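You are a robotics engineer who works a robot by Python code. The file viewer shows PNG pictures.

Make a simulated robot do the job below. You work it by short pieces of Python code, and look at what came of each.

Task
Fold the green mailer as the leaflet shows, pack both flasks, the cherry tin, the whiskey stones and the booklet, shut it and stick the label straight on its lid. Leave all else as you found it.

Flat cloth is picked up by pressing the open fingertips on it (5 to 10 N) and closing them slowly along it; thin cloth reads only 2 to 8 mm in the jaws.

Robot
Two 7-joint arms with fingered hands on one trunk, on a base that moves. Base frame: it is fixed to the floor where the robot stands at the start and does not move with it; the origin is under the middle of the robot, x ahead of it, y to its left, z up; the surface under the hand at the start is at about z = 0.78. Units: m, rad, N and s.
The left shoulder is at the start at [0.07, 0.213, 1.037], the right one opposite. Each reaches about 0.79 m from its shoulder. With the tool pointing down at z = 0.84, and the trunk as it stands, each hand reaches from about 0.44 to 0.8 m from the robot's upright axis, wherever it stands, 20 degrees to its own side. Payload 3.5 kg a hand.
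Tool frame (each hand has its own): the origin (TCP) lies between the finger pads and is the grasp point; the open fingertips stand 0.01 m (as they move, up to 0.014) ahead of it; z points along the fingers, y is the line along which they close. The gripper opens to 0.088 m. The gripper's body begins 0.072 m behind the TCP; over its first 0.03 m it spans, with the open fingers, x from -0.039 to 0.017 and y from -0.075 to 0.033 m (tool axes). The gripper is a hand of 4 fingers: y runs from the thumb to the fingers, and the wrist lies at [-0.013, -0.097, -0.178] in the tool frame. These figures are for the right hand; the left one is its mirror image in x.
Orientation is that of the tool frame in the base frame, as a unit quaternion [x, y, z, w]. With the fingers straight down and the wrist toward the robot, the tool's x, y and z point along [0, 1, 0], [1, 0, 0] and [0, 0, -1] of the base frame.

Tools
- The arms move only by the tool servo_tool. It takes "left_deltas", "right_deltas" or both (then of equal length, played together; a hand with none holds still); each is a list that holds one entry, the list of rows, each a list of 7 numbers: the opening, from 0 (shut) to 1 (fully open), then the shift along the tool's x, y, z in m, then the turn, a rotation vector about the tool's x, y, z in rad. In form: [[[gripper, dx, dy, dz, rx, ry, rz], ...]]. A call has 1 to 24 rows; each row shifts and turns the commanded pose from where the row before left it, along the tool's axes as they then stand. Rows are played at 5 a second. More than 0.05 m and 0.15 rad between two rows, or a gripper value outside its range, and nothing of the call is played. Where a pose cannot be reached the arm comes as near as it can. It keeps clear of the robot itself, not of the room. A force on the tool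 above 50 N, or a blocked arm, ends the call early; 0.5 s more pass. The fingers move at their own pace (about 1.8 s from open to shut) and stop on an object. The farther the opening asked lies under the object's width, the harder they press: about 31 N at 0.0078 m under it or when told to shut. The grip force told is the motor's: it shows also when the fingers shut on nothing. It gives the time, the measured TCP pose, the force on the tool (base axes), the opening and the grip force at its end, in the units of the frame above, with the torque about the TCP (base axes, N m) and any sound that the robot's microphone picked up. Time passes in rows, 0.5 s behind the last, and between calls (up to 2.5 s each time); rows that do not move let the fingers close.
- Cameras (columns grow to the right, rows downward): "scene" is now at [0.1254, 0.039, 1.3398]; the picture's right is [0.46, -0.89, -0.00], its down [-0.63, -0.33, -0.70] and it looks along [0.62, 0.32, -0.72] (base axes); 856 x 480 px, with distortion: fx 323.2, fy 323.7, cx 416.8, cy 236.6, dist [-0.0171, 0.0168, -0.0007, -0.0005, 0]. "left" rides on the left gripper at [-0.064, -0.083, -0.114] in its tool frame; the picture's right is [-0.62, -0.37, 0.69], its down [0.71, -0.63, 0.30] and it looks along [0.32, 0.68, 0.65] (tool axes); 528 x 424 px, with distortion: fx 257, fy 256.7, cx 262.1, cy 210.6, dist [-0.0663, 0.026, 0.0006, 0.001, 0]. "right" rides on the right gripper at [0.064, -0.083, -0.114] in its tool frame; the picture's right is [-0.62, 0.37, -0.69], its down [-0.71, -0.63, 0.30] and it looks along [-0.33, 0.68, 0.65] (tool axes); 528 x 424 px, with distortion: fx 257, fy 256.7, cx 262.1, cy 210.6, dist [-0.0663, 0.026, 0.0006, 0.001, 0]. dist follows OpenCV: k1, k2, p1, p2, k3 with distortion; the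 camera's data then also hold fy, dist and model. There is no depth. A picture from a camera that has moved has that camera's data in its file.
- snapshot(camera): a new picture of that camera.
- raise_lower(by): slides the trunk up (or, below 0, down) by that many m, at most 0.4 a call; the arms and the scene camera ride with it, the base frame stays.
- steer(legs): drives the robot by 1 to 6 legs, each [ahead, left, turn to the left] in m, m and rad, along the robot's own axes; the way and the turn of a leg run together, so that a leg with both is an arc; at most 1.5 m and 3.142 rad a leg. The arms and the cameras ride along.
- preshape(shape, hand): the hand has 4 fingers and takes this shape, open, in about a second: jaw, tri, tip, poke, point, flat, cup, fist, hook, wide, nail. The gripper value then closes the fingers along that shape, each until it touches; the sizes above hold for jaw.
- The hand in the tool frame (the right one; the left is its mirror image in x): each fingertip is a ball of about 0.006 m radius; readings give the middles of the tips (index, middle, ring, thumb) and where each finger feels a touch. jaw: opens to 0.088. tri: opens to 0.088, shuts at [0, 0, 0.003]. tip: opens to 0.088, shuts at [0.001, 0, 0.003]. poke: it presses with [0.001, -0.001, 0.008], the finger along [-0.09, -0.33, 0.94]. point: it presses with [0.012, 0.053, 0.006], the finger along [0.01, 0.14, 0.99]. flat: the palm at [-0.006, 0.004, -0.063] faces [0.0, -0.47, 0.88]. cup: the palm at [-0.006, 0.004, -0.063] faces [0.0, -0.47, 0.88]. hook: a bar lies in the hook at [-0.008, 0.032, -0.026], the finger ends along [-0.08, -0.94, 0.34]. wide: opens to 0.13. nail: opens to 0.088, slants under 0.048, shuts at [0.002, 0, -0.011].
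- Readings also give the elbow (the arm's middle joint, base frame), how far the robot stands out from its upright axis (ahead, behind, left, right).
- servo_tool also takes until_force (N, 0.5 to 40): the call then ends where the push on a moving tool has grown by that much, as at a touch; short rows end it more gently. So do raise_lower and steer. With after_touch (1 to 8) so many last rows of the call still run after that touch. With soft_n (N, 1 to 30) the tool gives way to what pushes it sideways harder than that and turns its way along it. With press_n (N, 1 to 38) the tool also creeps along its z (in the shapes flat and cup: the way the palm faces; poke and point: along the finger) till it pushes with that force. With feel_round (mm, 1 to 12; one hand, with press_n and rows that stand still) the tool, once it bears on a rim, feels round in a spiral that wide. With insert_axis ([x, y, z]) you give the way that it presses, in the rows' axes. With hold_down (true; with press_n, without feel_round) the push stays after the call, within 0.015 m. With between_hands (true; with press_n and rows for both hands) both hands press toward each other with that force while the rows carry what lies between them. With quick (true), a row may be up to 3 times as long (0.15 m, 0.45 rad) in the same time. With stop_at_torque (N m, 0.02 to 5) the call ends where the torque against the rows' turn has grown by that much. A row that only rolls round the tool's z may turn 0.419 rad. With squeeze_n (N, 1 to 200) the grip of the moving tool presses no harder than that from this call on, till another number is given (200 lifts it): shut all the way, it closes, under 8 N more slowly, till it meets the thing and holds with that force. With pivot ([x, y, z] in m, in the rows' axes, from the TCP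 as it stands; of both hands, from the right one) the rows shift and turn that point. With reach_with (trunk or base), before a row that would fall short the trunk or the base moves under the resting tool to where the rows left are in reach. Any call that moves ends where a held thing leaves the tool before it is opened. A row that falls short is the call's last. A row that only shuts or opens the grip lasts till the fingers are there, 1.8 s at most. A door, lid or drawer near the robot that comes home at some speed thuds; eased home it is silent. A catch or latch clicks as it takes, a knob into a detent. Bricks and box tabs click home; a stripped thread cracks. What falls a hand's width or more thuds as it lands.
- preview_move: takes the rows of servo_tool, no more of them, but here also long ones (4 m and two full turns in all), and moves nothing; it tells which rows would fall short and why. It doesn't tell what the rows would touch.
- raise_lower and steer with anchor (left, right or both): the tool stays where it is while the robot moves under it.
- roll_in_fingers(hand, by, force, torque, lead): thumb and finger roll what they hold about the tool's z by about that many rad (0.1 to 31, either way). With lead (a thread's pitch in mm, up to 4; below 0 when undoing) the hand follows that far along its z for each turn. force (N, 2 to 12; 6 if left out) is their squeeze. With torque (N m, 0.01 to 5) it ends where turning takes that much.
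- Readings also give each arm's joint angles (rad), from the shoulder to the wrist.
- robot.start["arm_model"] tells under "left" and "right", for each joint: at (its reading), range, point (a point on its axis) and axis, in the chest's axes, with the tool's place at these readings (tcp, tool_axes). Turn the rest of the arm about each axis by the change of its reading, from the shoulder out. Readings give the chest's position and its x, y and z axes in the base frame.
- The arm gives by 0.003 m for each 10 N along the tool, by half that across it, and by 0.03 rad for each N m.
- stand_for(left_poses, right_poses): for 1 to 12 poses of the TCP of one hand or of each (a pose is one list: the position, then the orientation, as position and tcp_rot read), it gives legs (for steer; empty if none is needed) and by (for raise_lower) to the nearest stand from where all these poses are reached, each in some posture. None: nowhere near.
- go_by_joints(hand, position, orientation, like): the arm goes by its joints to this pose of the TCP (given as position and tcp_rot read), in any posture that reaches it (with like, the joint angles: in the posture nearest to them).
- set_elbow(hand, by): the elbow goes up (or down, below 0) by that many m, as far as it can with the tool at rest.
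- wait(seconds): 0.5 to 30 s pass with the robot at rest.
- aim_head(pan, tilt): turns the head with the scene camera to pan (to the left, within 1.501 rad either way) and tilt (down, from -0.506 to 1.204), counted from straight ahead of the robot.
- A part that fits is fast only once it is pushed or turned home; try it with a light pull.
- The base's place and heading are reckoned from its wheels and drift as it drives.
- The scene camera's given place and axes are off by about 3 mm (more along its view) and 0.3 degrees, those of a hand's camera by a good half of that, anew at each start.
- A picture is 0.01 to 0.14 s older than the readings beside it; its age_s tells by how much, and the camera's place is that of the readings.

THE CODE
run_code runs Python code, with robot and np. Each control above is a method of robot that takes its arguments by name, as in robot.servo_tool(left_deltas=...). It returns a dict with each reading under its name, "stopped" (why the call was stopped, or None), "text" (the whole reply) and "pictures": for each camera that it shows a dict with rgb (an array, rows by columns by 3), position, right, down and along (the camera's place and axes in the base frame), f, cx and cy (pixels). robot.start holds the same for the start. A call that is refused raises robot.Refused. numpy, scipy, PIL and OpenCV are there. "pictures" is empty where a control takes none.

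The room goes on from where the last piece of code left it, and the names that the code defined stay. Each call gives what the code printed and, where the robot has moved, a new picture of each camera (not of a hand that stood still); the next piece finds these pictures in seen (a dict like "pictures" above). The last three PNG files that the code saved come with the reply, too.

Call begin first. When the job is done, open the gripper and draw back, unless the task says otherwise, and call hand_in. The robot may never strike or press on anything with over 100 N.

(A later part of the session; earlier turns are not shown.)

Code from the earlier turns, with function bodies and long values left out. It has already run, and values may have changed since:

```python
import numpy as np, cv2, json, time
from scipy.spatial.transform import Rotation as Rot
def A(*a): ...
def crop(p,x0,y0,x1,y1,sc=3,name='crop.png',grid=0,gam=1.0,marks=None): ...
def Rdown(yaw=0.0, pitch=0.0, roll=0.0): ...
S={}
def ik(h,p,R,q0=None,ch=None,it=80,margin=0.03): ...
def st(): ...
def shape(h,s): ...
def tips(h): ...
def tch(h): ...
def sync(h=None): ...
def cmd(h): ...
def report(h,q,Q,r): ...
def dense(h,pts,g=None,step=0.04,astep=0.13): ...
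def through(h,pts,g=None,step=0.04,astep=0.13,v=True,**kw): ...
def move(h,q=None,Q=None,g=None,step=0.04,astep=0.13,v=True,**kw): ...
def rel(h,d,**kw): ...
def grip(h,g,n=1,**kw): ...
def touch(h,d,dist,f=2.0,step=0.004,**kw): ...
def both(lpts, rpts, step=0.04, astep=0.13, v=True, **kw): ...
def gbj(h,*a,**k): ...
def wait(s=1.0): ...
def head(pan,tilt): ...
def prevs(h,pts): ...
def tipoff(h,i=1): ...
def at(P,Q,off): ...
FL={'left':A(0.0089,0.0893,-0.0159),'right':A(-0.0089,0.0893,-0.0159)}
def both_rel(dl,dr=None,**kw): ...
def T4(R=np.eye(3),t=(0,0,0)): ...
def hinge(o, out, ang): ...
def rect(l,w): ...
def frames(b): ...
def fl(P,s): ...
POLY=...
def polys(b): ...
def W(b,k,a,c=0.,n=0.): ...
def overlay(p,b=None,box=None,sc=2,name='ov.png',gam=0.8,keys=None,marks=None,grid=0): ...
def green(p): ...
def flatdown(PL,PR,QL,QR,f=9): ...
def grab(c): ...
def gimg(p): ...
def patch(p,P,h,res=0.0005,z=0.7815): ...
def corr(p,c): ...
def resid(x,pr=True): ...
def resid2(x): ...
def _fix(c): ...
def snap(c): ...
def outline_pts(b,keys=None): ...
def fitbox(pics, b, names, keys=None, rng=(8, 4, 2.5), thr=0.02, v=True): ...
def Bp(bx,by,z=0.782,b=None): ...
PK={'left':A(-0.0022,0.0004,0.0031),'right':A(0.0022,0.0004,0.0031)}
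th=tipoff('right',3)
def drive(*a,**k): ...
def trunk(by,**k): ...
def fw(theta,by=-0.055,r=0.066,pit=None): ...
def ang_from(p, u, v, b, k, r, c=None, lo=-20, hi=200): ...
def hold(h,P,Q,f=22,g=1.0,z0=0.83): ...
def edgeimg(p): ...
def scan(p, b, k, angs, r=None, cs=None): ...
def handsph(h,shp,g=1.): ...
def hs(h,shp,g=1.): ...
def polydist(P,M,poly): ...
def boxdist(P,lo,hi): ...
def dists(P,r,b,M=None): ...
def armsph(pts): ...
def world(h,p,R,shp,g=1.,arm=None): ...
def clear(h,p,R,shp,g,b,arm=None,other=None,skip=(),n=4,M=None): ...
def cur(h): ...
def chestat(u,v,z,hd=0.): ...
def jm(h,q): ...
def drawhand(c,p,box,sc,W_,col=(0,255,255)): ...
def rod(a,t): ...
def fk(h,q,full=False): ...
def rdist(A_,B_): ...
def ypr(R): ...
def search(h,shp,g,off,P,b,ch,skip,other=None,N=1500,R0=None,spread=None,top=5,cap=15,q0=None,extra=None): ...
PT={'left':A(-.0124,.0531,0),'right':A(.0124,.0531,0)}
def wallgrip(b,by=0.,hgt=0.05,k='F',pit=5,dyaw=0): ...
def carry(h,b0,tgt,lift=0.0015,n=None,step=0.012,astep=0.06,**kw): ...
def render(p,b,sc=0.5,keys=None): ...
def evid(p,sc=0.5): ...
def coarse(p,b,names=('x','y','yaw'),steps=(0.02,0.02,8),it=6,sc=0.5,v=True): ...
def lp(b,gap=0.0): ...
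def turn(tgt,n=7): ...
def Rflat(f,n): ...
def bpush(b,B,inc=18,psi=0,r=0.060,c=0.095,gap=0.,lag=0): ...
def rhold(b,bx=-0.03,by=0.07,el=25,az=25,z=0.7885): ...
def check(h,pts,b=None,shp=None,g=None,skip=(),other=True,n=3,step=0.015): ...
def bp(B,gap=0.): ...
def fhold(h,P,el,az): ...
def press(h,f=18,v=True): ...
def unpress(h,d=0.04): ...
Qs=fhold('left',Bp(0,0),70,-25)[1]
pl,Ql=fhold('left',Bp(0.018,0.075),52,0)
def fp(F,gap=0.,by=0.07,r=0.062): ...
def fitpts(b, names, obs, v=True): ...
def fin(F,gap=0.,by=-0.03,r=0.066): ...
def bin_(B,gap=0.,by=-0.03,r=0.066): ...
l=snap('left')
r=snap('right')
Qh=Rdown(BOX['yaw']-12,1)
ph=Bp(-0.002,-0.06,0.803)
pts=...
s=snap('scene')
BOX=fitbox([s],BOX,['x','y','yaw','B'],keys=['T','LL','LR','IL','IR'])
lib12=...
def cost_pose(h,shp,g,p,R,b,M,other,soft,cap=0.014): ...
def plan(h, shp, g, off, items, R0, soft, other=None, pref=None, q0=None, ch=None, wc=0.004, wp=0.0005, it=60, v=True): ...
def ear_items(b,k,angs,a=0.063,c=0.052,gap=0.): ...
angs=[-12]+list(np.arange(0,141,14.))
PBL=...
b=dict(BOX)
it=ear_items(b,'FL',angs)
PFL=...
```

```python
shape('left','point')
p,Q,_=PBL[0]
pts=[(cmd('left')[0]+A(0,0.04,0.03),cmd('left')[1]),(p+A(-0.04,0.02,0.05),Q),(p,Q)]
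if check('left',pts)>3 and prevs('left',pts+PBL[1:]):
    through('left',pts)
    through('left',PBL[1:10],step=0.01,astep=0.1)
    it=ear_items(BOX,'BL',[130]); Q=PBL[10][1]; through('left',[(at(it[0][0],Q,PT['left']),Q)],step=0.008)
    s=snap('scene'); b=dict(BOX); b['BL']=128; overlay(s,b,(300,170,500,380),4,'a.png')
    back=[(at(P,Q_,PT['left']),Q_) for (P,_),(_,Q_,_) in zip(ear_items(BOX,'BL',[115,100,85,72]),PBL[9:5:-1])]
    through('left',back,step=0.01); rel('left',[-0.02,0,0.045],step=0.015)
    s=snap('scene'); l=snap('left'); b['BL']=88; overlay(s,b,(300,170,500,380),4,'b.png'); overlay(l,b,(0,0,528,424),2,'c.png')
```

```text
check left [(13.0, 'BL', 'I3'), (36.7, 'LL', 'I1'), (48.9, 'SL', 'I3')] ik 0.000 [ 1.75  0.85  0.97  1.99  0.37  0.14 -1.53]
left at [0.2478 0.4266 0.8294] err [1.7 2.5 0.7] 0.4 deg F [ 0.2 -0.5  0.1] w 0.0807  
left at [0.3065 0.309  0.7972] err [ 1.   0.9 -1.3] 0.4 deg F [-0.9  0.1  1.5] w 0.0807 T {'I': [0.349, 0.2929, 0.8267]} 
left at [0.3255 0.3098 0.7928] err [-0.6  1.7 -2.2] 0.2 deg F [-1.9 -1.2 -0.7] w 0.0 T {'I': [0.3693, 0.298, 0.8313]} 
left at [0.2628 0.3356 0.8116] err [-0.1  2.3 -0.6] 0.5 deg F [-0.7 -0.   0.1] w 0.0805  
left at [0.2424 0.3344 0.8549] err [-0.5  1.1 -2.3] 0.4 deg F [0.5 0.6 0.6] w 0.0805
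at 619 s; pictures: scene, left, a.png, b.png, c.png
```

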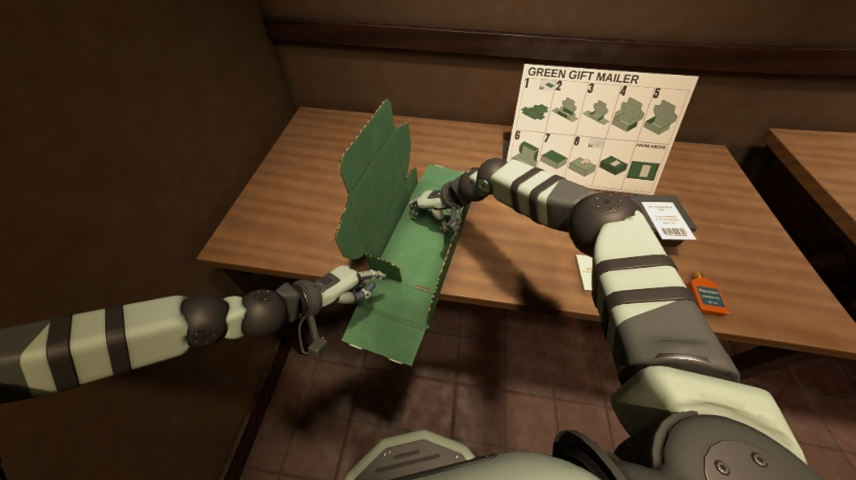

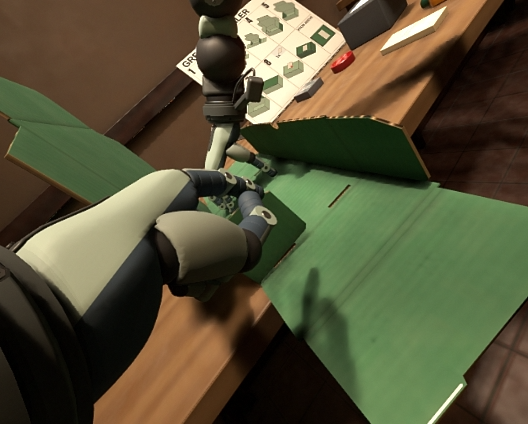

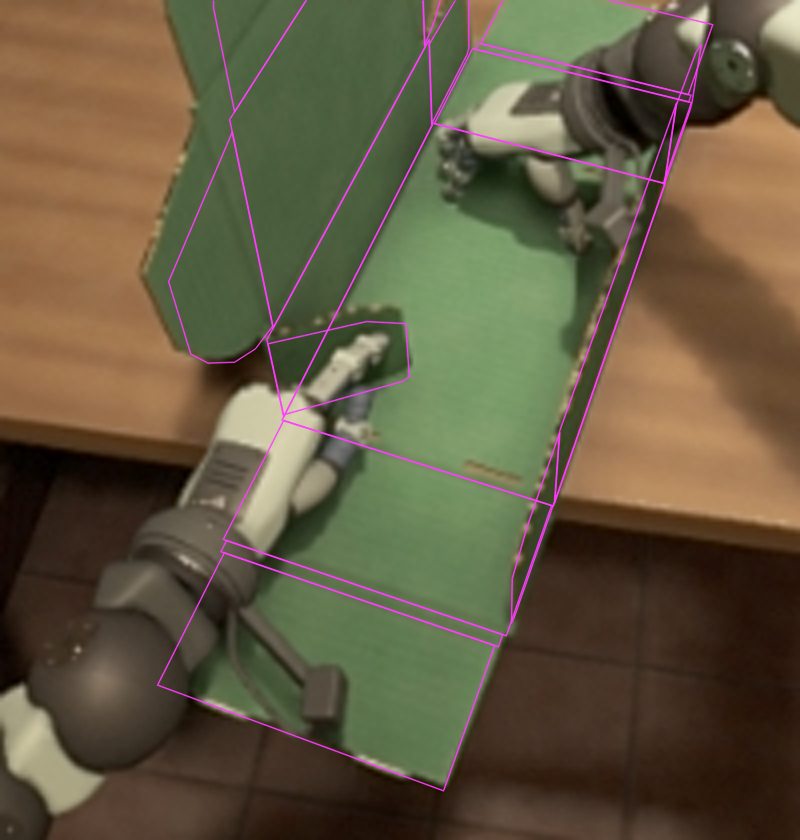

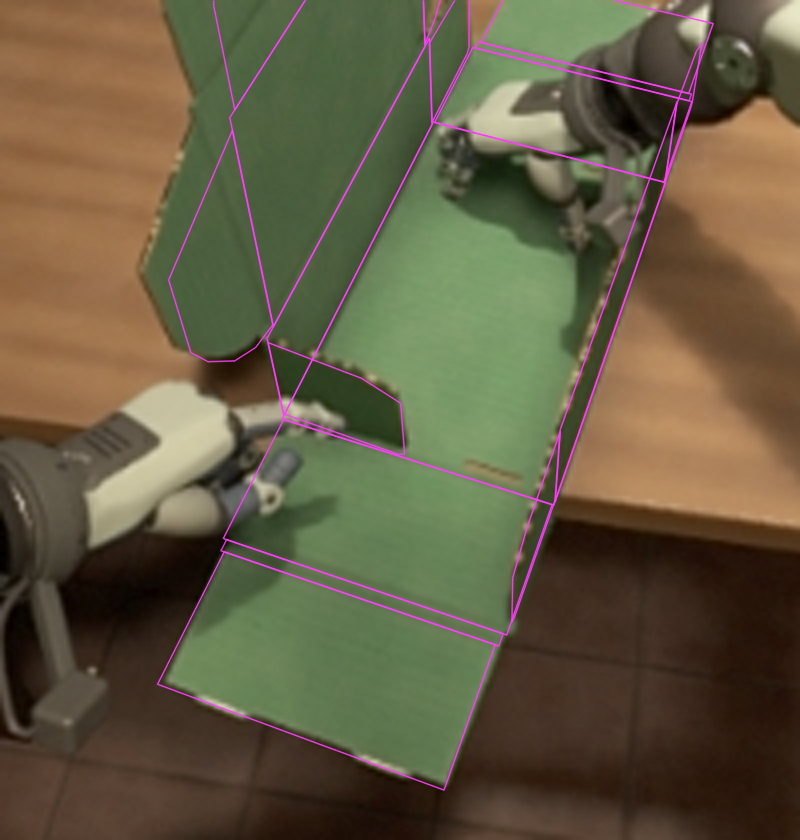

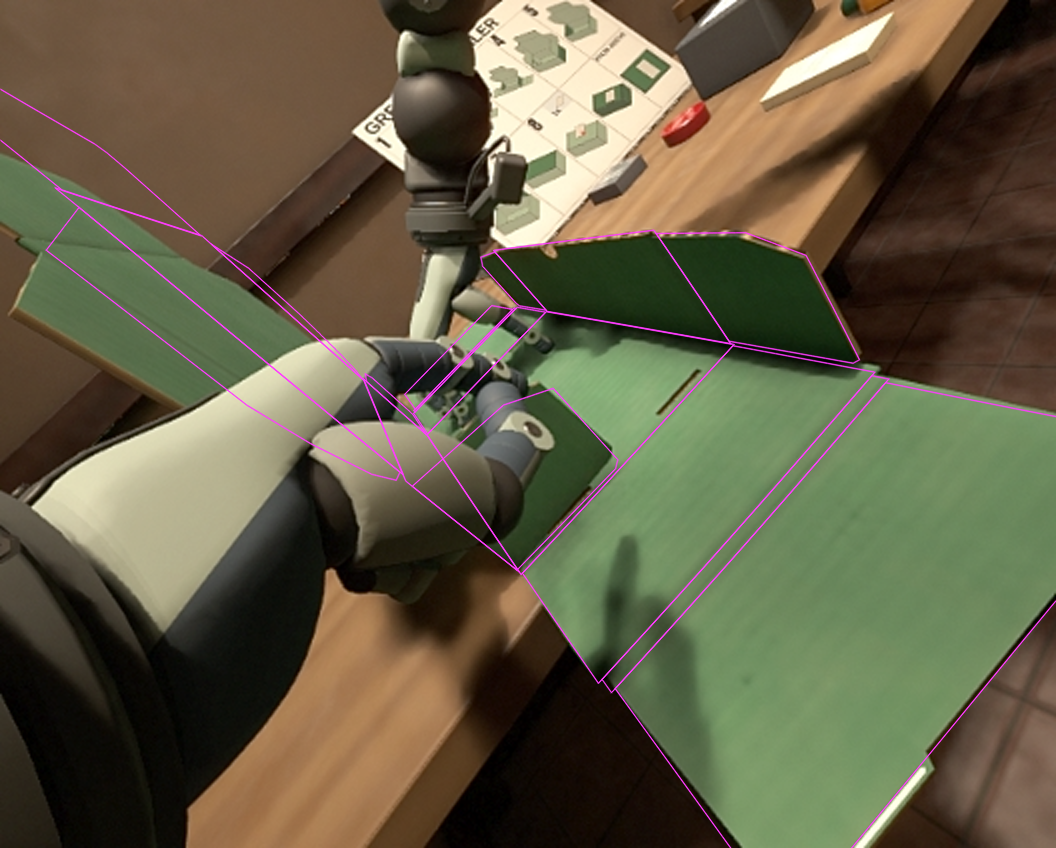

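```python
BOX.update(BL=88,B=87.3)
def earback(h,k,PL,angs=(115,100,85,72)):
    return [(at(P,Q_,PT[h]),Q_) for (P,_),(_,Q_,_) in zip(ear_items(BOX,k,angs),PL[9:5:-1])]
p,Q,_=PFL[0]
pts=[(cmd('left')[0]+A(-0.02,-0.02,0.04),cmd('left')[1]),(p+A(0,0,0.07),Q),(p,Q)]
if check('left',pts)>3 and prevs('left',pts+PFL[1:]):
    through('left',pts)
    it=ear_items(BOX,'FL',[130]); Q=PFL[10][1]
    through('left',PFL[1:10]+[(at(it[0][0],Q,PT['left']),Q)],step=0.01,astep=0.1)
    through('left',earback('left','FL',PFL),step=0.01); rel('left',[-0.02,0,0.06],step=0.015)
    s=snap('scene'); l=snap('left'); b=dict(BOX); b['FL']=88; b['F']=89; overlay(s,b,(300,170,500,380),4,'b.png'); overlay(l,b,(0,0,528,424),2,'c.png')
```

```text
check left [(10.2, 'FL', 'I2'), (11.9, 'LL', 'palm'), (48.6, 'SL', 'I3')] ik 0.000 [ 1.8  -0.17  1.05  2.16  1.11  0.83  0.2 ]
left at [0.1975 0.2041 0.8271] err [ 2.9 -0.1 -1.2] 0.5 deg F [ 0.6  0.8 -0.7] w 0.0805  
left at [0.303  0.2584 0.8204] err [ 0.7  2.  -0.5] 0.6 deg F [-0.7  0.6 -0.4] w 0.0805 T {'I': [0.3554, 0.2345, 0.8319]} 
left at [0.2441 0.2765 0.8233] err [ 0.6  1.3 -0.7] 0.2 deg F [ 0.4 -0.3 -0.2] w 0.0805  
left at [0.2239 0.2774 0.8833] err [ 0.4  2.2 -0.7] 0.2 deg F [-0.2 -0.3  0. ] w 0.0805
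at 629 s; pictures: scene, left, b.png, c.png
```

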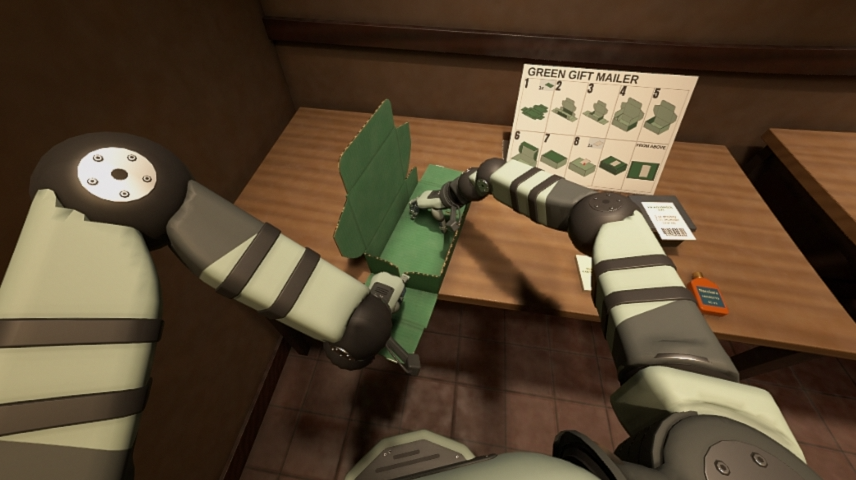

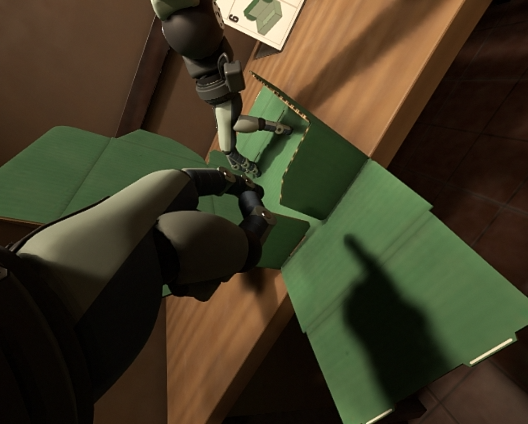

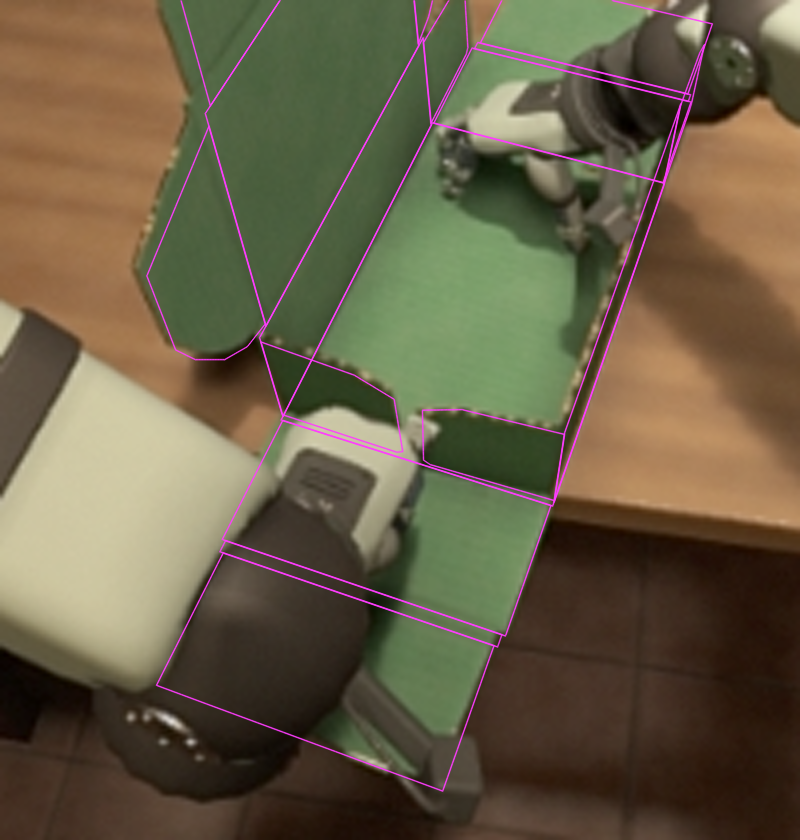

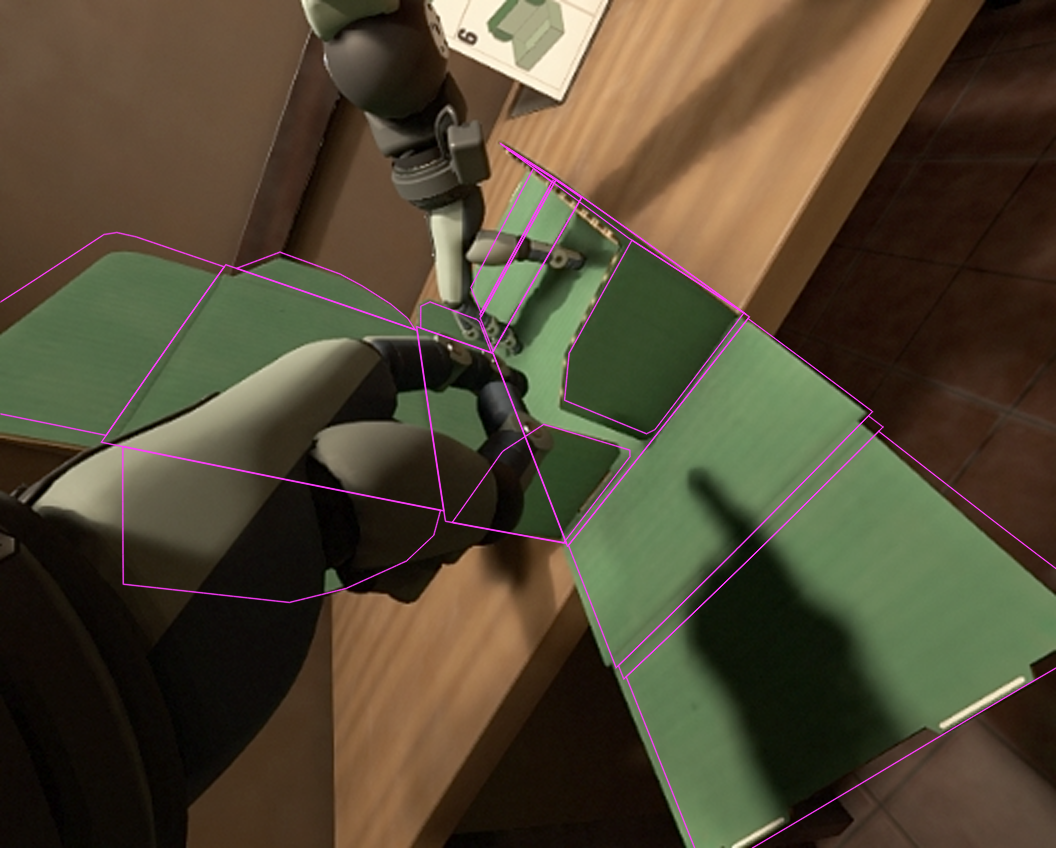

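```python
BOX.update(FL=89,F=91,B=86)
HI=0.0745
for n in 'LR': POLY['I'+n]=rect(HI,0.078)
def bo(B,gap=0.):
    bb=dict(BOX); bb['B']=B; Q=Rdown(-62,30); return at(W(bb,'B',0.066,0.10,-0.0065-gap),Q,PT['left']),Q
p,Q=bo(86,0.015)
pts=[(A(0.16,0.36,0.88),Rdown(-30,15)),(p+A(-0.13,0.04,0.03),Q),(p+A(0,0.01,0.0),Q),(p,Q)]
if check('left',pts)>3 and prevs('left',pts):
    through('left',pts); print(S['stands out'])
    through('left',[bo(t) for t in (86,88,90,92)],step=0.003)
    through('left',[bo(86,0.02)],step=0.008)
    s=snap('scene'); b=dict(BOX); b['B']=91; BOX=fitbox([s],b,['B'],keys=['T','LL','LR']); overlay(s,BOX,(300,80,540,380),3.5,'a.png')
```

```text
check left [(14.6, 'B', 'I3'), (18.0, 'L', 'I3'), (22.1, 'LL', 'I2')] ik 0.003 [ 1.35  0.57  1.19  1.09 -0.   -0.81 -1.93]
left at [0.356  0.4217 0.819 ] err [0.3 1.1 0.2] 0.4 deg F [-0.6  0.9 -0.4] w 0.0805  
[0.707, 0.265, 0.427, 0.394]
left at [0.3515 0.4013 0.8202] err [-0.1  2.1 -0.4] 0.4 deg F [0.6 0.3 0.7] w 0.0805 T {'I': [0.3618, 0.3484, 0.8435]} 
left at [0.356  0.4271 0.8175] err [-0.6  1.6 -0.9] 0.4 deg F [ 0.1 -0.1  0.2] w 0.0805  
fit {'B': 91.4938} n 85 med px 0.31
at 637 s; pictures: scene, left, a.png
```

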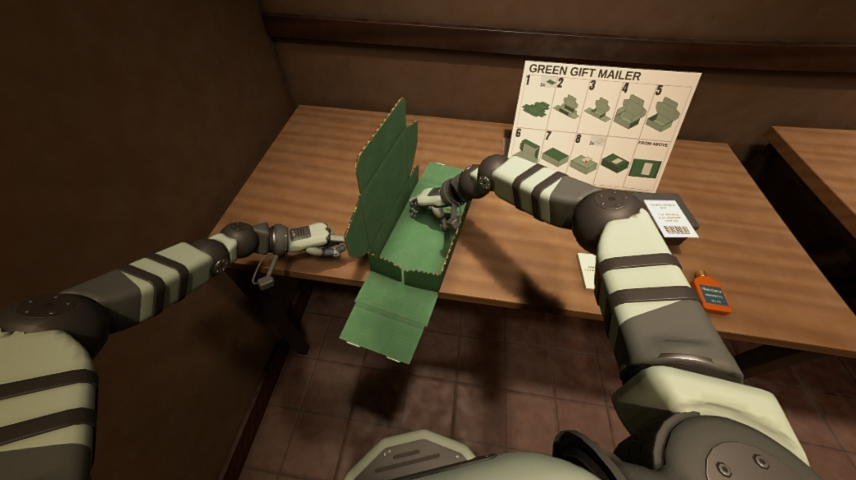

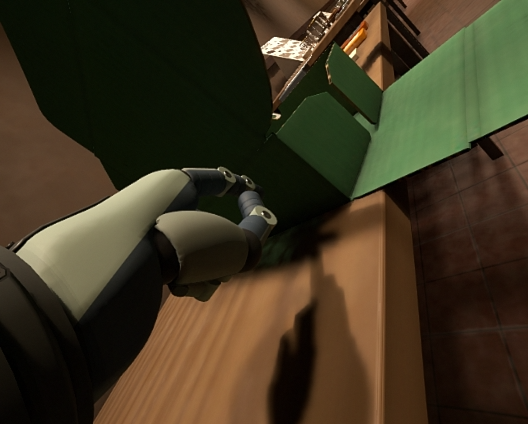

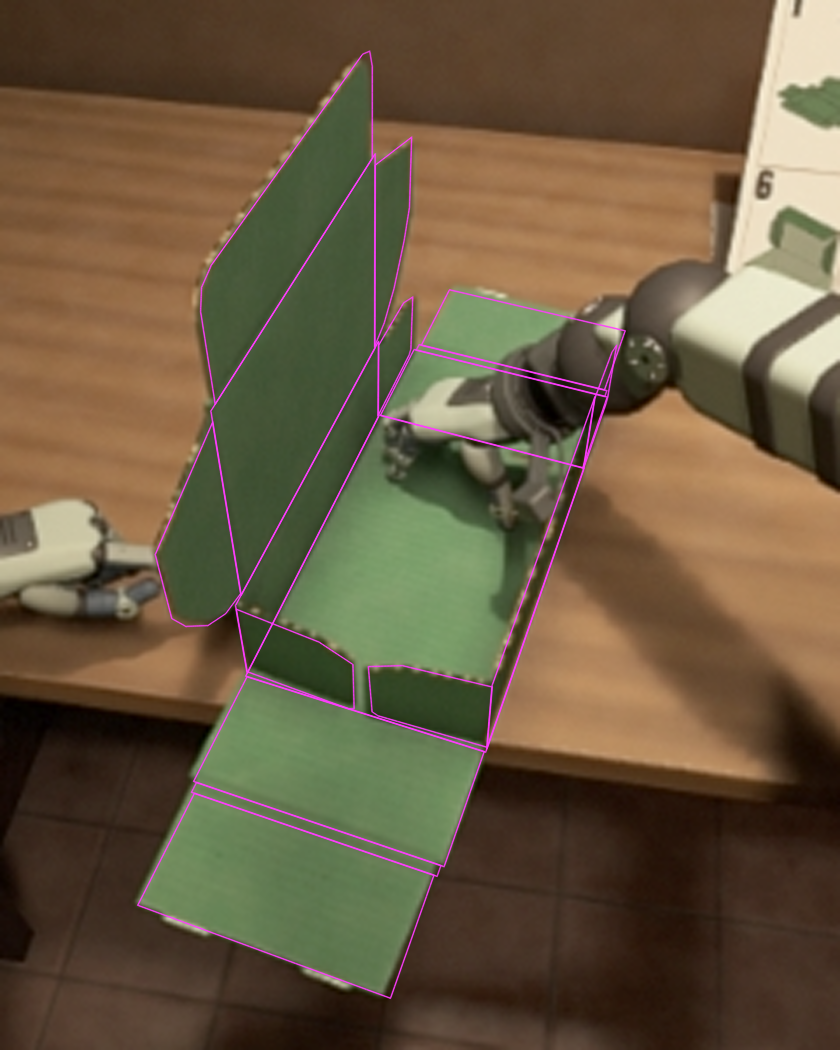

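```python
def li(B,gap=0.):
    bb=dict(BOX); bb['B']=B; Q=Rdown(10,35); return at(W(bb,'LL',0.055,-0.10,0.0085+gap),Q,PT['left']),Q
p,Q=li(91.5,0.012)
pts=[(cmd('left')[0]+A(-0.13,0.03,0.04),cmd('left')[1]),(A(0.16,0.40,0.93),Rdown(-25,30)),(p+A(-0.06,0,0),Q),(p,Q)]
if check('left',pts)>3 and prevs('left',pts):
    through('left',pts); print(S['stands out'])
    through('left',[li(t) for t in (91.5,90.5,89.5,88.7)],step=0.003)
    through('left',[li(91.5,0.015)],step=0.008); rel('left',[-0.06,-0.01,0])
    s=snap('scene'); b=dict(BOX); b['B']=89; BOX=fitbox([s],b,['B'],keys=['T','LL','LR']); overlay(s,BOX,(300,80,540,380),3.5,'a.png')
```

```text
check left [(13.0, 'LL', 'I3'), (26.5, 'B', 'I3'), (27.2, 'BL', 'I3')] ik 0.067 [ 0.98  0.61  1.35  2.4  -1.44  1.17 -2.97]
left hand would fall short: row 2, 3, 4 (row 2: joint 4 at its end (1 is at the shoulder); short by 0.011 m and 0.052 rad; another posture of the arm reaches the last pose; with reach_with the robot looks for a place from which the rows are in reach)
at 637 s; pictures: scene
```

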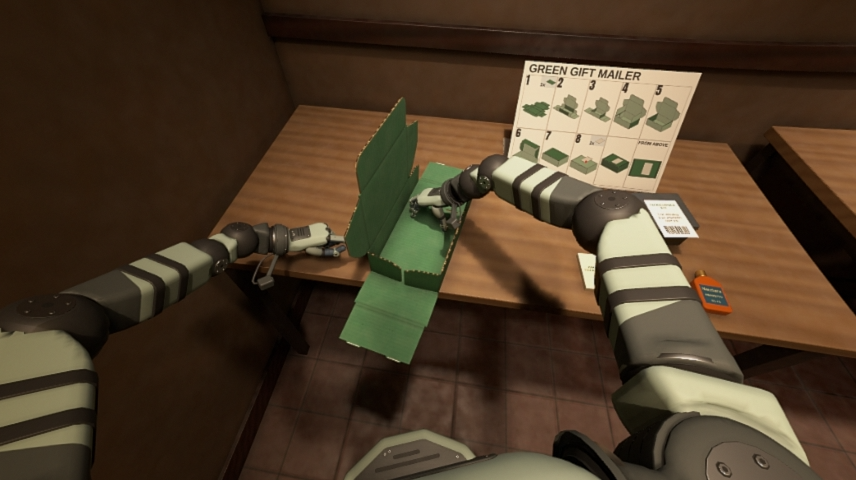

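```python
def li(B,gap=0.):
    bb=dict(BOX); bb['B']=B; Q=Rdown(-70,0); return at(W(bb,'LL',0.058,-0.121,0.0085+gap),Q,PT['left']),Q
p,Q=li(91.5,0.008)
pts=[(cmd('left')[0]+A(-0.03,0.04,0.08),cmd('left')[1]),(p+A(0,0.08,0.05),Q),(p+A(0,0,0.04),Q),(p,Q)]
if check('left',pts)>3 and prevs('left',pts):
    through('left',pts); print(S['stands out'])
    through('left',[li(t) for t in (91.5,90.5,89.5,88.7)],step=0.003)
    through('left',[li(91.5,0.008)],step=0.008); rel('left',[-0.05,0,0.04])
    s=snap('scene'); b=dict(BOX); b['B']=89; BOX=fitbox([s],b,['B'],keys=['T','LL','LR']); overlay(s,BOX,(300,80,540,380),3.5,'a.png')
```

```text
check left [(7.7, 'LL', 'I2'), (30.9, 'B', 'I3'), (31.3, 'L', 'I3')] ik 0.000 [ 2.22  0.52  0.8   1.69  0.34 -0.7  -1.63]
left at [0.2799 0.3945 0.98  ] err [ 1.7 -0.6 -1.5] 0.4 deg F [ 0.2 -0.9 -0.9] w 0.0805  
[0.707, 0.265, 0.417, 0.393]
left at [0.2807 0.413  0.9815] err [-0.8  0.4 -0.6] 0.3 deg F [-0.2 -0.4 -0.8] w 0.0805  
left at [0.2782 0.3957 0.9811] err [-0.   0.6 -0.4] 0.4 deg F [ 0.2 -1.2 -0.3] w 0.0805  
left at [0.2285 0.3946 1.0216] err [ 0.3 -0.5  0.1] 0.4 deg F [0.5 0.5 0.5] w 0.0805  
fit {'B': 89.2602} n 81 med px 0.33
at 644 s; pictures: scene, left, a.png
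```

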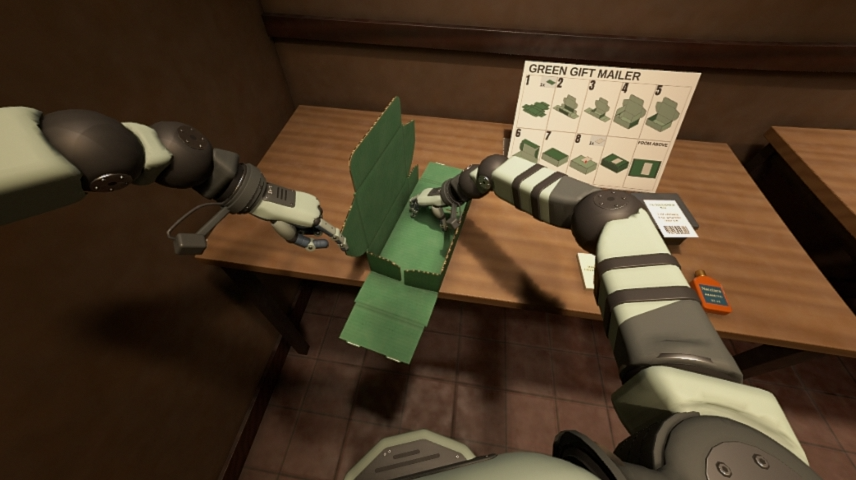

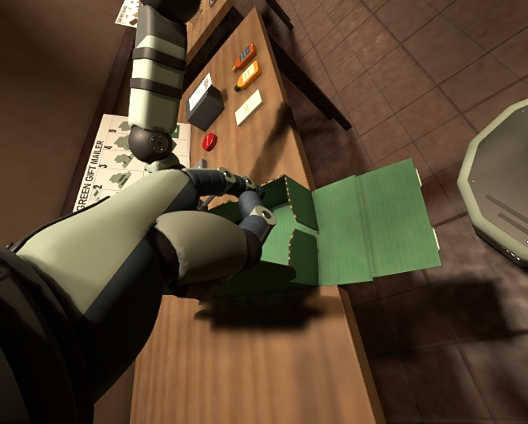

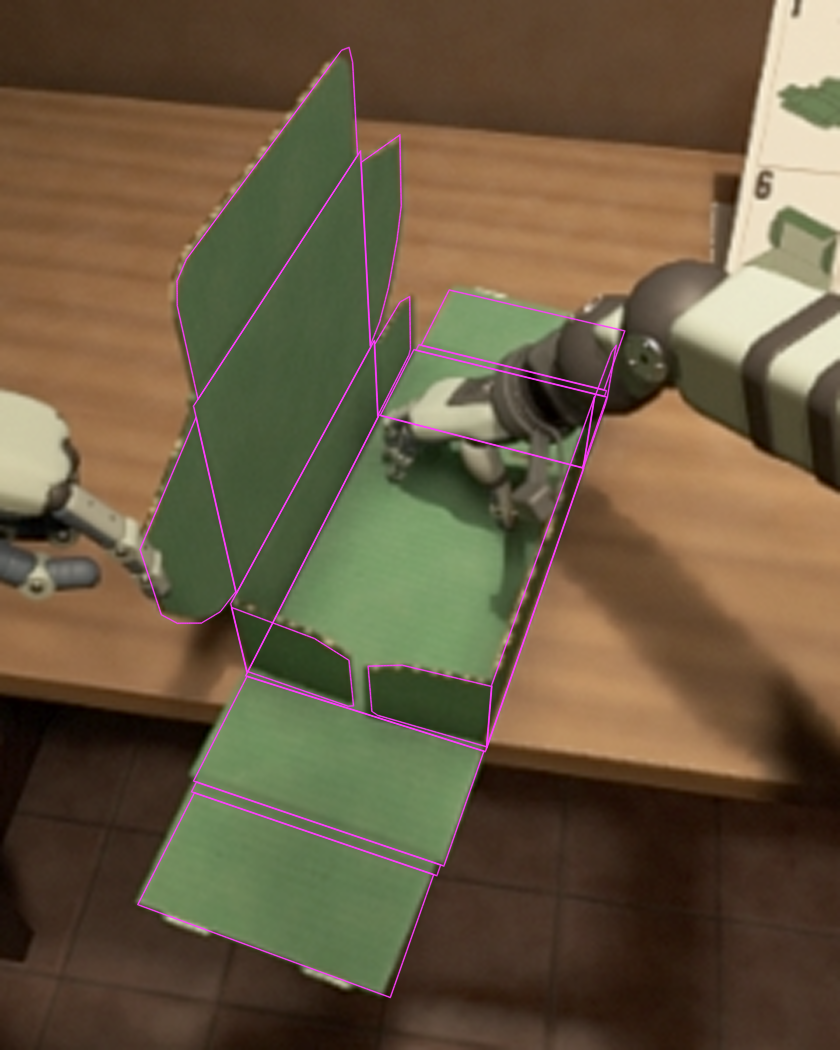

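```python
shape('left','nail'); grip('left',0.5); thL=tipoff('left',3); print(S['left_fingertips'])
def sl(Sa,a=0.060,gap=0.,yaw=-25,c=0.0):
    bb=dict(BOX); bb['SL']=Sa; Q=Rdown(yaw,np.interp(Sa,[0,50,90],[26,15,0])); return at(W(bb,'IL',a,c,-0.0075-gap),Q,thL),Q
p,Q=sl(0,a=0.098,gap=0.003)
pts=[(A(0.17,0.36,0.93),Rdown(-45,10)),(p+A(0,0,0.06),Q),(p,Q),sl(0,gap=0.003)]
check('left',pts); arc=[sl(t) for t in np.linspace(0,90,10)]; prevs('left',pts+arc)
q=ik('left',*pts[-1])[0]
for t in (0,30,60,90):
    b=dict(BOX); b['SL']=t; q,e,a,arm=ik('left',*sl(t),q); print(t,np.round(q,2),round(e,3),clear('left',*sl(t),'nail',.5,b,arm,cur('right'),skip=[('IL',['T3'])],n=3))
```

```text
[[0.0, 0.0284, -0.0104], [0.0076, -0.004, -0.0393], [0.0217, -0.0058, -0.0476], [-0.001, -0.0285, -0.0122]]
check left [(-2.1, 'IL', 'T2'), (14.5, 'SL', 'I3'), (40.0, 'LL', 'R1')] ik 0.000 [ 1.17  0.66  0.87  2.15 -0.68  0.69 -2.18]
0 [ 1.23  0.63  0.8   2.15 -0.73  0.71 -2.15] 0.0 [(-2.9, 'IL', 'T2'), (16.4, 'SL', 'I3'), (78.1, 'table', 'I2')]
30 [ 1.62  0.61  0.91  2.3  -0.06  0.86 -1.48] 0.0 [(2.5, 'IL', 'T2'), (38.1, 'SL', 'I3'), (67.5, 'LL', 'palm')]
60 [ 1.9   0.41  1.08  2.14  0.52  0.56 -0.84] 0.0 [(8.0, 'IL', 'T2'), (46.7, 'LL', 'palm'), (57.8, 'SL', 'I3')]
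90 [ 1.95  0.17  1.13  1.7   0.69  0.12 -0.8 ] 0.0 [(13.5, 'IL', 'T2'), (39.9, 'LL', 'ring'), (43.9, 'L', 'palm')]
at 646 s; pictures: scene, left
```

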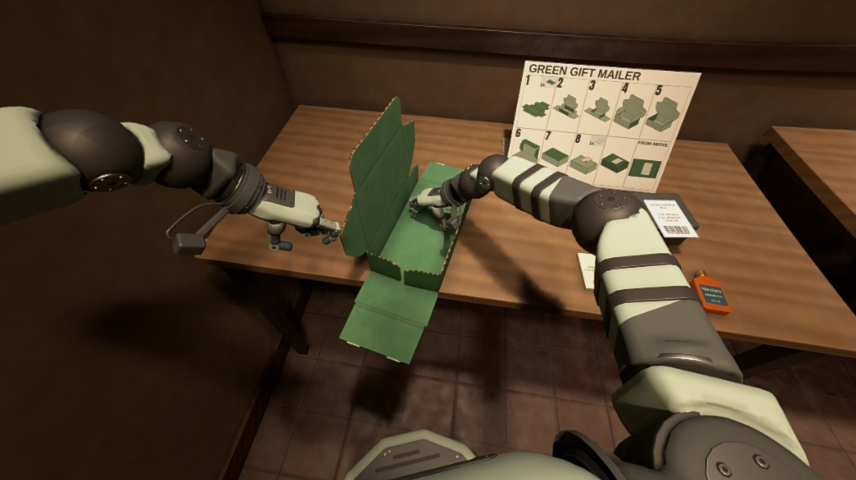

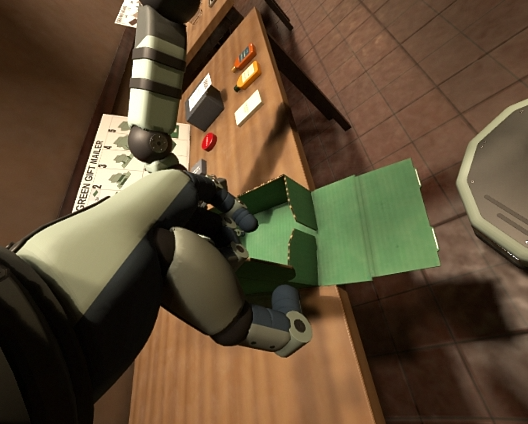

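```python
import inspect
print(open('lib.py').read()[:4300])
st()
p=snap('scene'); overlay(p,BOX,(150,60,700,440),2,'a.png'); crop(p,150,60,700,440,2,'b.png')
print(thL, th, PT, PK, FL)
```

```text
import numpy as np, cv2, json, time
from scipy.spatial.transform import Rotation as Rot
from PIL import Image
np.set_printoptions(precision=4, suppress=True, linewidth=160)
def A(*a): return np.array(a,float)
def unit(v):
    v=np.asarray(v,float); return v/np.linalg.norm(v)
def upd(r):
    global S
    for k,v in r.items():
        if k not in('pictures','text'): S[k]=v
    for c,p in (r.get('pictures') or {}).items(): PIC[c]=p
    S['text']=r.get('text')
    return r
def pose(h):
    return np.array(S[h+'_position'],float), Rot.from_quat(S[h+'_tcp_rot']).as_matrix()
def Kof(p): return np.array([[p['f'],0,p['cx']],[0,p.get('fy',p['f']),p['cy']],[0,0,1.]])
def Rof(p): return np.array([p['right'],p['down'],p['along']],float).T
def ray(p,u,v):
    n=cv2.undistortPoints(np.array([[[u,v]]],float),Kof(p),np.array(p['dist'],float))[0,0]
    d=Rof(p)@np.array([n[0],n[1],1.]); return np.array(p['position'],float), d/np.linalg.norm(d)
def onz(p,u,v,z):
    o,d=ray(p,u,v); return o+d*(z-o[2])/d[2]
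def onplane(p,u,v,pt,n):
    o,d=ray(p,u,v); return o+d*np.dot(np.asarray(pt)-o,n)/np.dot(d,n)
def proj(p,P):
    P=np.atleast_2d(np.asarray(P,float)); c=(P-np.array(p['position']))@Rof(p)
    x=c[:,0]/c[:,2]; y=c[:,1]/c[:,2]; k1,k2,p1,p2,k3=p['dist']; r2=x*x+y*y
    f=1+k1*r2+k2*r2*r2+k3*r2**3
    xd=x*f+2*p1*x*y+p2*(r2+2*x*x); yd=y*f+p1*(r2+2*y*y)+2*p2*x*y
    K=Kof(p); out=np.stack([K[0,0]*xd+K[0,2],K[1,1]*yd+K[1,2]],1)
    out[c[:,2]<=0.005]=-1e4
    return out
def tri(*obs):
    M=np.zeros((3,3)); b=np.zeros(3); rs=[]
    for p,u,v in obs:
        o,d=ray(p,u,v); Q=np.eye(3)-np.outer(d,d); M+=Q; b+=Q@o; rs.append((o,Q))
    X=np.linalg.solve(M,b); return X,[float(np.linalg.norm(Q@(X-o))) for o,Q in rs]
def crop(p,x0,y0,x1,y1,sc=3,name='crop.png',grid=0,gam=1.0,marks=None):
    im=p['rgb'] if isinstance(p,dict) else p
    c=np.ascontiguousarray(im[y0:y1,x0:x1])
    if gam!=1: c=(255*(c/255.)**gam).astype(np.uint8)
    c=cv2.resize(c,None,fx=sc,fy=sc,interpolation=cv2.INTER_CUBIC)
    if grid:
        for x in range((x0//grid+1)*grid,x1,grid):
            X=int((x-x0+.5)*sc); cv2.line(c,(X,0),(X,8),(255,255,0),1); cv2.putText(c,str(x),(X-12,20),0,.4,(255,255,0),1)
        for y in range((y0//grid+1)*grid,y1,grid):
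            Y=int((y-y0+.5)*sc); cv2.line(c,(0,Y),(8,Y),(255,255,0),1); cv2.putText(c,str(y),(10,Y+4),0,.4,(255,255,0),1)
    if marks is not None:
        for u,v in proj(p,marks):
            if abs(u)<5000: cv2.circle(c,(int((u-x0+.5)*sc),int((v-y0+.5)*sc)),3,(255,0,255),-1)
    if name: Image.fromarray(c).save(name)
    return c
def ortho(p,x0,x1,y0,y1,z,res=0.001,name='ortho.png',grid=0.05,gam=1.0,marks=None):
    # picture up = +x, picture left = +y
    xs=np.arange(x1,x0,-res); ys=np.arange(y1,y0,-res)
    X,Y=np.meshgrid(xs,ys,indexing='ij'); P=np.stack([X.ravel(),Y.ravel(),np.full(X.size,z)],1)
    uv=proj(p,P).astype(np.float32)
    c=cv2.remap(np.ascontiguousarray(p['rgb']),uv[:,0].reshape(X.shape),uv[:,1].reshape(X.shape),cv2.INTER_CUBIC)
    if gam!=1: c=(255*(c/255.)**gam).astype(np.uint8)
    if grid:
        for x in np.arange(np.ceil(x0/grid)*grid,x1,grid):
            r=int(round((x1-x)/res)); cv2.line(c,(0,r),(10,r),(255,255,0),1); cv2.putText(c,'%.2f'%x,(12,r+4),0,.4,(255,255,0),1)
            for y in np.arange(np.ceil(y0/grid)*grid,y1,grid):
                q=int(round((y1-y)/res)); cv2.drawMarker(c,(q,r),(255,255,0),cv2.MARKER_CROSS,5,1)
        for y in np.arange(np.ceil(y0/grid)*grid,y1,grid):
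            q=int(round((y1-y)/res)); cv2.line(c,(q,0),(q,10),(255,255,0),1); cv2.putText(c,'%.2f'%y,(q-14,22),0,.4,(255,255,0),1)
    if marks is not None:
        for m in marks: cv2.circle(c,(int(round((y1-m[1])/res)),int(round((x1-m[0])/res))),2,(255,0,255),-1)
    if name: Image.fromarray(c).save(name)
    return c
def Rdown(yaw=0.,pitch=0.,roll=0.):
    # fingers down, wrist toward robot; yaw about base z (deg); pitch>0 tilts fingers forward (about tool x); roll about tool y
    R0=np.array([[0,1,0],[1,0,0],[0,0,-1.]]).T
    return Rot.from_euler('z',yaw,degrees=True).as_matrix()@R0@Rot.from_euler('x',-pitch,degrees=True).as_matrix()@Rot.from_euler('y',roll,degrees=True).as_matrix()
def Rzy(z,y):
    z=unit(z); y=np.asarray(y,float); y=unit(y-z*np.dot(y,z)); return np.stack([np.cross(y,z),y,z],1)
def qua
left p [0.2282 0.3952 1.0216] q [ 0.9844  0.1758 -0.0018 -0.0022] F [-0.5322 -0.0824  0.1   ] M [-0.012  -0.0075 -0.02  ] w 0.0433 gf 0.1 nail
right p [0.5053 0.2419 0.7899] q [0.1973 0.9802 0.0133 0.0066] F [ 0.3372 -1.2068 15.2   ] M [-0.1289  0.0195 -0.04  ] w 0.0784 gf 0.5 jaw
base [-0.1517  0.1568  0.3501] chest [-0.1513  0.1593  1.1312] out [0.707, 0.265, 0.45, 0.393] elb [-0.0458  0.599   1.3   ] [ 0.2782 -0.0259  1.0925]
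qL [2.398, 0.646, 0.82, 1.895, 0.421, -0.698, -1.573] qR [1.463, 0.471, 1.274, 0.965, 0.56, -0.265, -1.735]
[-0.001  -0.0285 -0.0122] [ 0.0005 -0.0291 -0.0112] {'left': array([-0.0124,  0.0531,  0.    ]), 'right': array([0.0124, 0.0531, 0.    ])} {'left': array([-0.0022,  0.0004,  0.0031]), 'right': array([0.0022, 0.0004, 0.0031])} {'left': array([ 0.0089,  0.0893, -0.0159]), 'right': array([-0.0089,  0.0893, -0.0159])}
at 646 s; pictures: a.png, b.png
```

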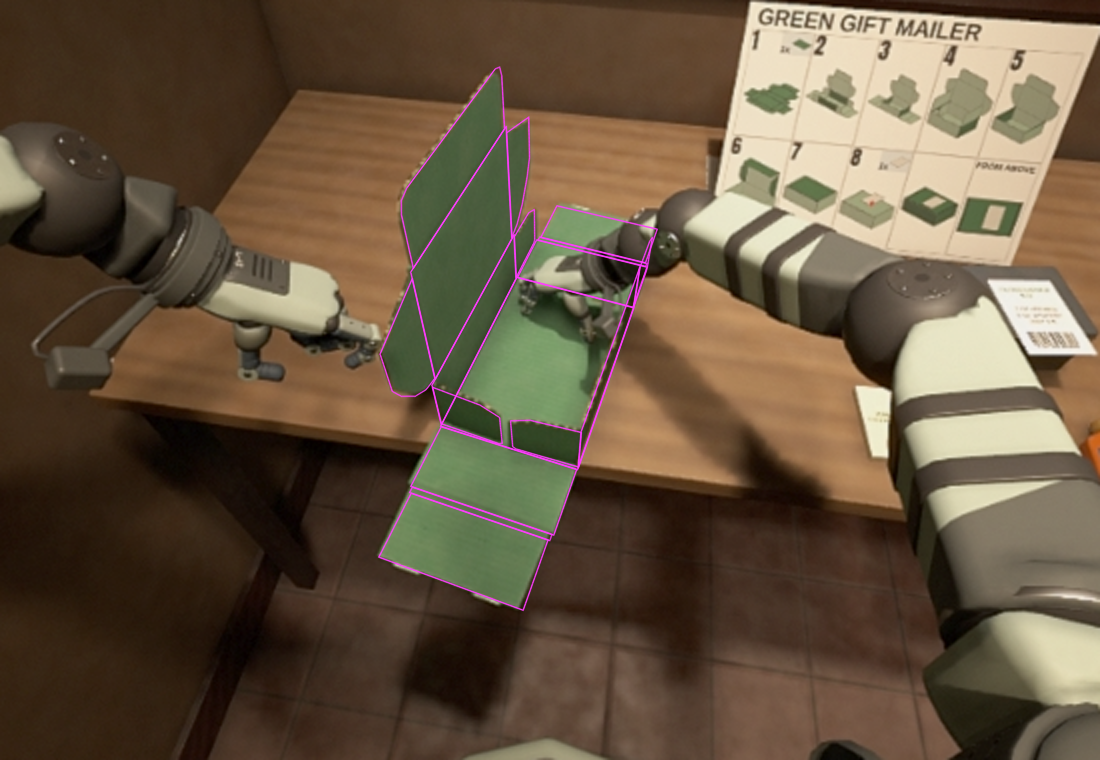

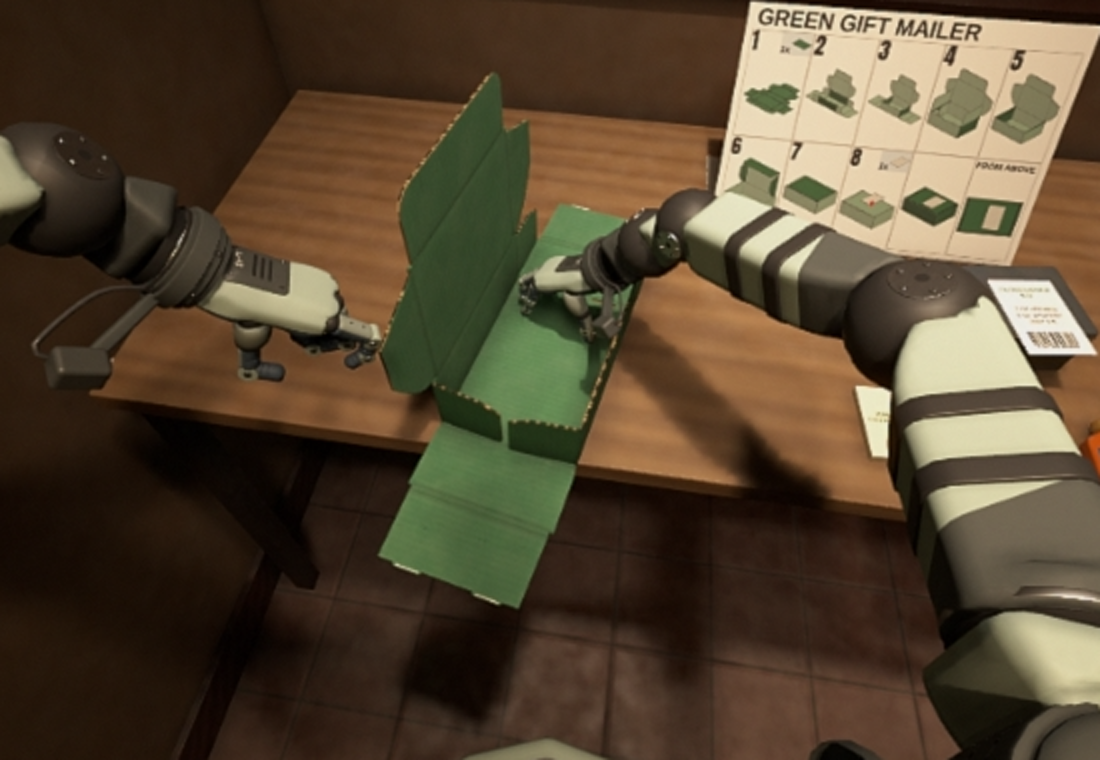

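```python
for q in pts: print(q[0],ypr(q[1]))
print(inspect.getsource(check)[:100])
a_=0.063
p0,Q0=sl(0,a_,0.008)
out=frames(BOX)['IL'][:3,0]; print('out',out)
pts=[(p0+out*0.04+A(0,0,0.10),Q0),(p0+out*0.04,Q0),(p0,Q0)]
check('left',pts,skip=[('IL',['T3'])],n=5); print(prevs('left',pts))
for Sa in (0,15,30,50,70,90):
    p,Q=sl(Sa,a_); bb=dict(BOX); bb['SL']=Sa
    print(Sa,p,clear('left',p,Q,'nail',0.5,bb,other=cur('right'),skip=[('IL',['T3'])]))
```

```text
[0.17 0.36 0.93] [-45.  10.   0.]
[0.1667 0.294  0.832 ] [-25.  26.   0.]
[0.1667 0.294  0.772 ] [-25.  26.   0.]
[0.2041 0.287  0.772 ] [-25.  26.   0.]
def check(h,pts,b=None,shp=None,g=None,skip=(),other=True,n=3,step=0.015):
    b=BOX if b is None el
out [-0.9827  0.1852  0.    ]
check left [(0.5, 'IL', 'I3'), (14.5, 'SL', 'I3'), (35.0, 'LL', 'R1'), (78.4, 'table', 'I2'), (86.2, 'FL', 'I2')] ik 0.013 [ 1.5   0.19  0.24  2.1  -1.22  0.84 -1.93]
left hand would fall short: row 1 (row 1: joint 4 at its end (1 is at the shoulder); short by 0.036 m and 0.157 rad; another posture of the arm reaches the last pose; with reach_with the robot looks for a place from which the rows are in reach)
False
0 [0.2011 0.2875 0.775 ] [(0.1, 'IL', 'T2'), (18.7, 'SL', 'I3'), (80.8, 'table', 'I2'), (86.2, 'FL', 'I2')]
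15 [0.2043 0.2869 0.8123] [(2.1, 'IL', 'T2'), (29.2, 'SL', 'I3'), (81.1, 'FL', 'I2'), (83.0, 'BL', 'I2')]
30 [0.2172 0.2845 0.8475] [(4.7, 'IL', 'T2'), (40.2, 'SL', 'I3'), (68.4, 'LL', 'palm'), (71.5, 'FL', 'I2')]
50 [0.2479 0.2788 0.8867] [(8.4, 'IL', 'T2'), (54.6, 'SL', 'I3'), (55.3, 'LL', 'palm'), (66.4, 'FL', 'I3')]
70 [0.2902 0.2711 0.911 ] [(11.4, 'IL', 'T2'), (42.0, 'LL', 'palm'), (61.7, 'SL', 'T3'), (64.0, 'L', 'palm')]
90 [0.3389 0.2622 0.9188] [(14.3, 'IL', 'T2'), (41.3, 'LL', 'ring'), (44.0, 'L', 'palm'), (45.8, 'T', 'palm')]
at 646 s; pictures: scene
```

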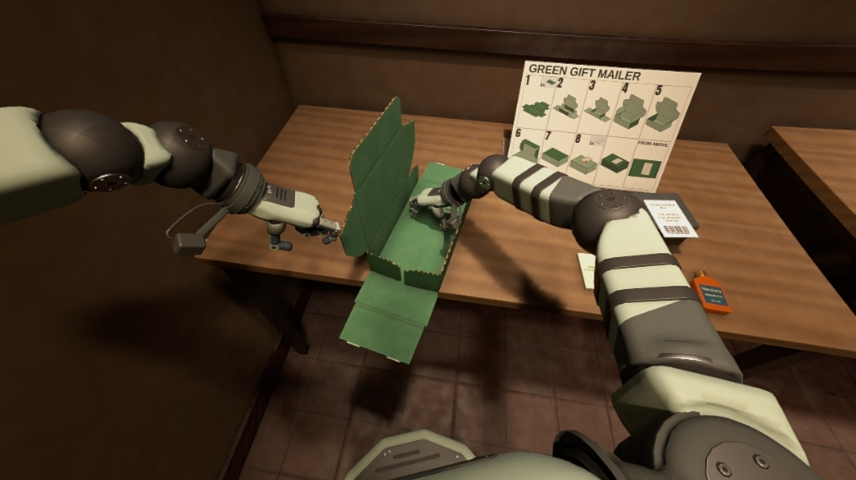

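```python
p0,Q0=sl(0,a_,0.003)
pts=[(A(0.17,0.36,0.93),Rdown(-45,10)),(p0+out*0.033+A(0,0,0.06),Q0),(p0+out*0.033,Q0),(p0,Q0)]
check('left',pts,skip=[('IL',['T3'])],n=4)
if prevs('left',pts):
    through('left',pts[:3],step=0.03,until_force=4) if False else through('left',pts[:2]); through('left',pts[2:3],step=0.015)
p=snap('scene'); overlay(p,BOX,(260,200,480,400),4,'a.png',marks=tips('left'))
l=snap('left'); overlay(l,BOX,(0,0,528,424),2,'b.png',marks=tips('left'))
```

```text
check left [(0.7, 'IL', 'T2'), (17.0, 'SL', 'I3'), (40.0, 'LL', 'R1'), (79.9, 'table', 'I2')] ik 0.000 [ 1.16  0.66  0.87  2.15 -0.7   0.69 -2.19]
left at [0.1698 0.2941 0.8298] err [ 1.1  0.4 -2.2] 0.7 deg F [ 0.1 -0.1 -0.1] w 0.0434  
left at [0.1698 0.2952 0.7727] err [1.1 1.5 0.7] 0.5 deg F [0.3 0.4 0.3] w 0.0434
at 649 s; pictures: scene, left, a.png, b.png
```

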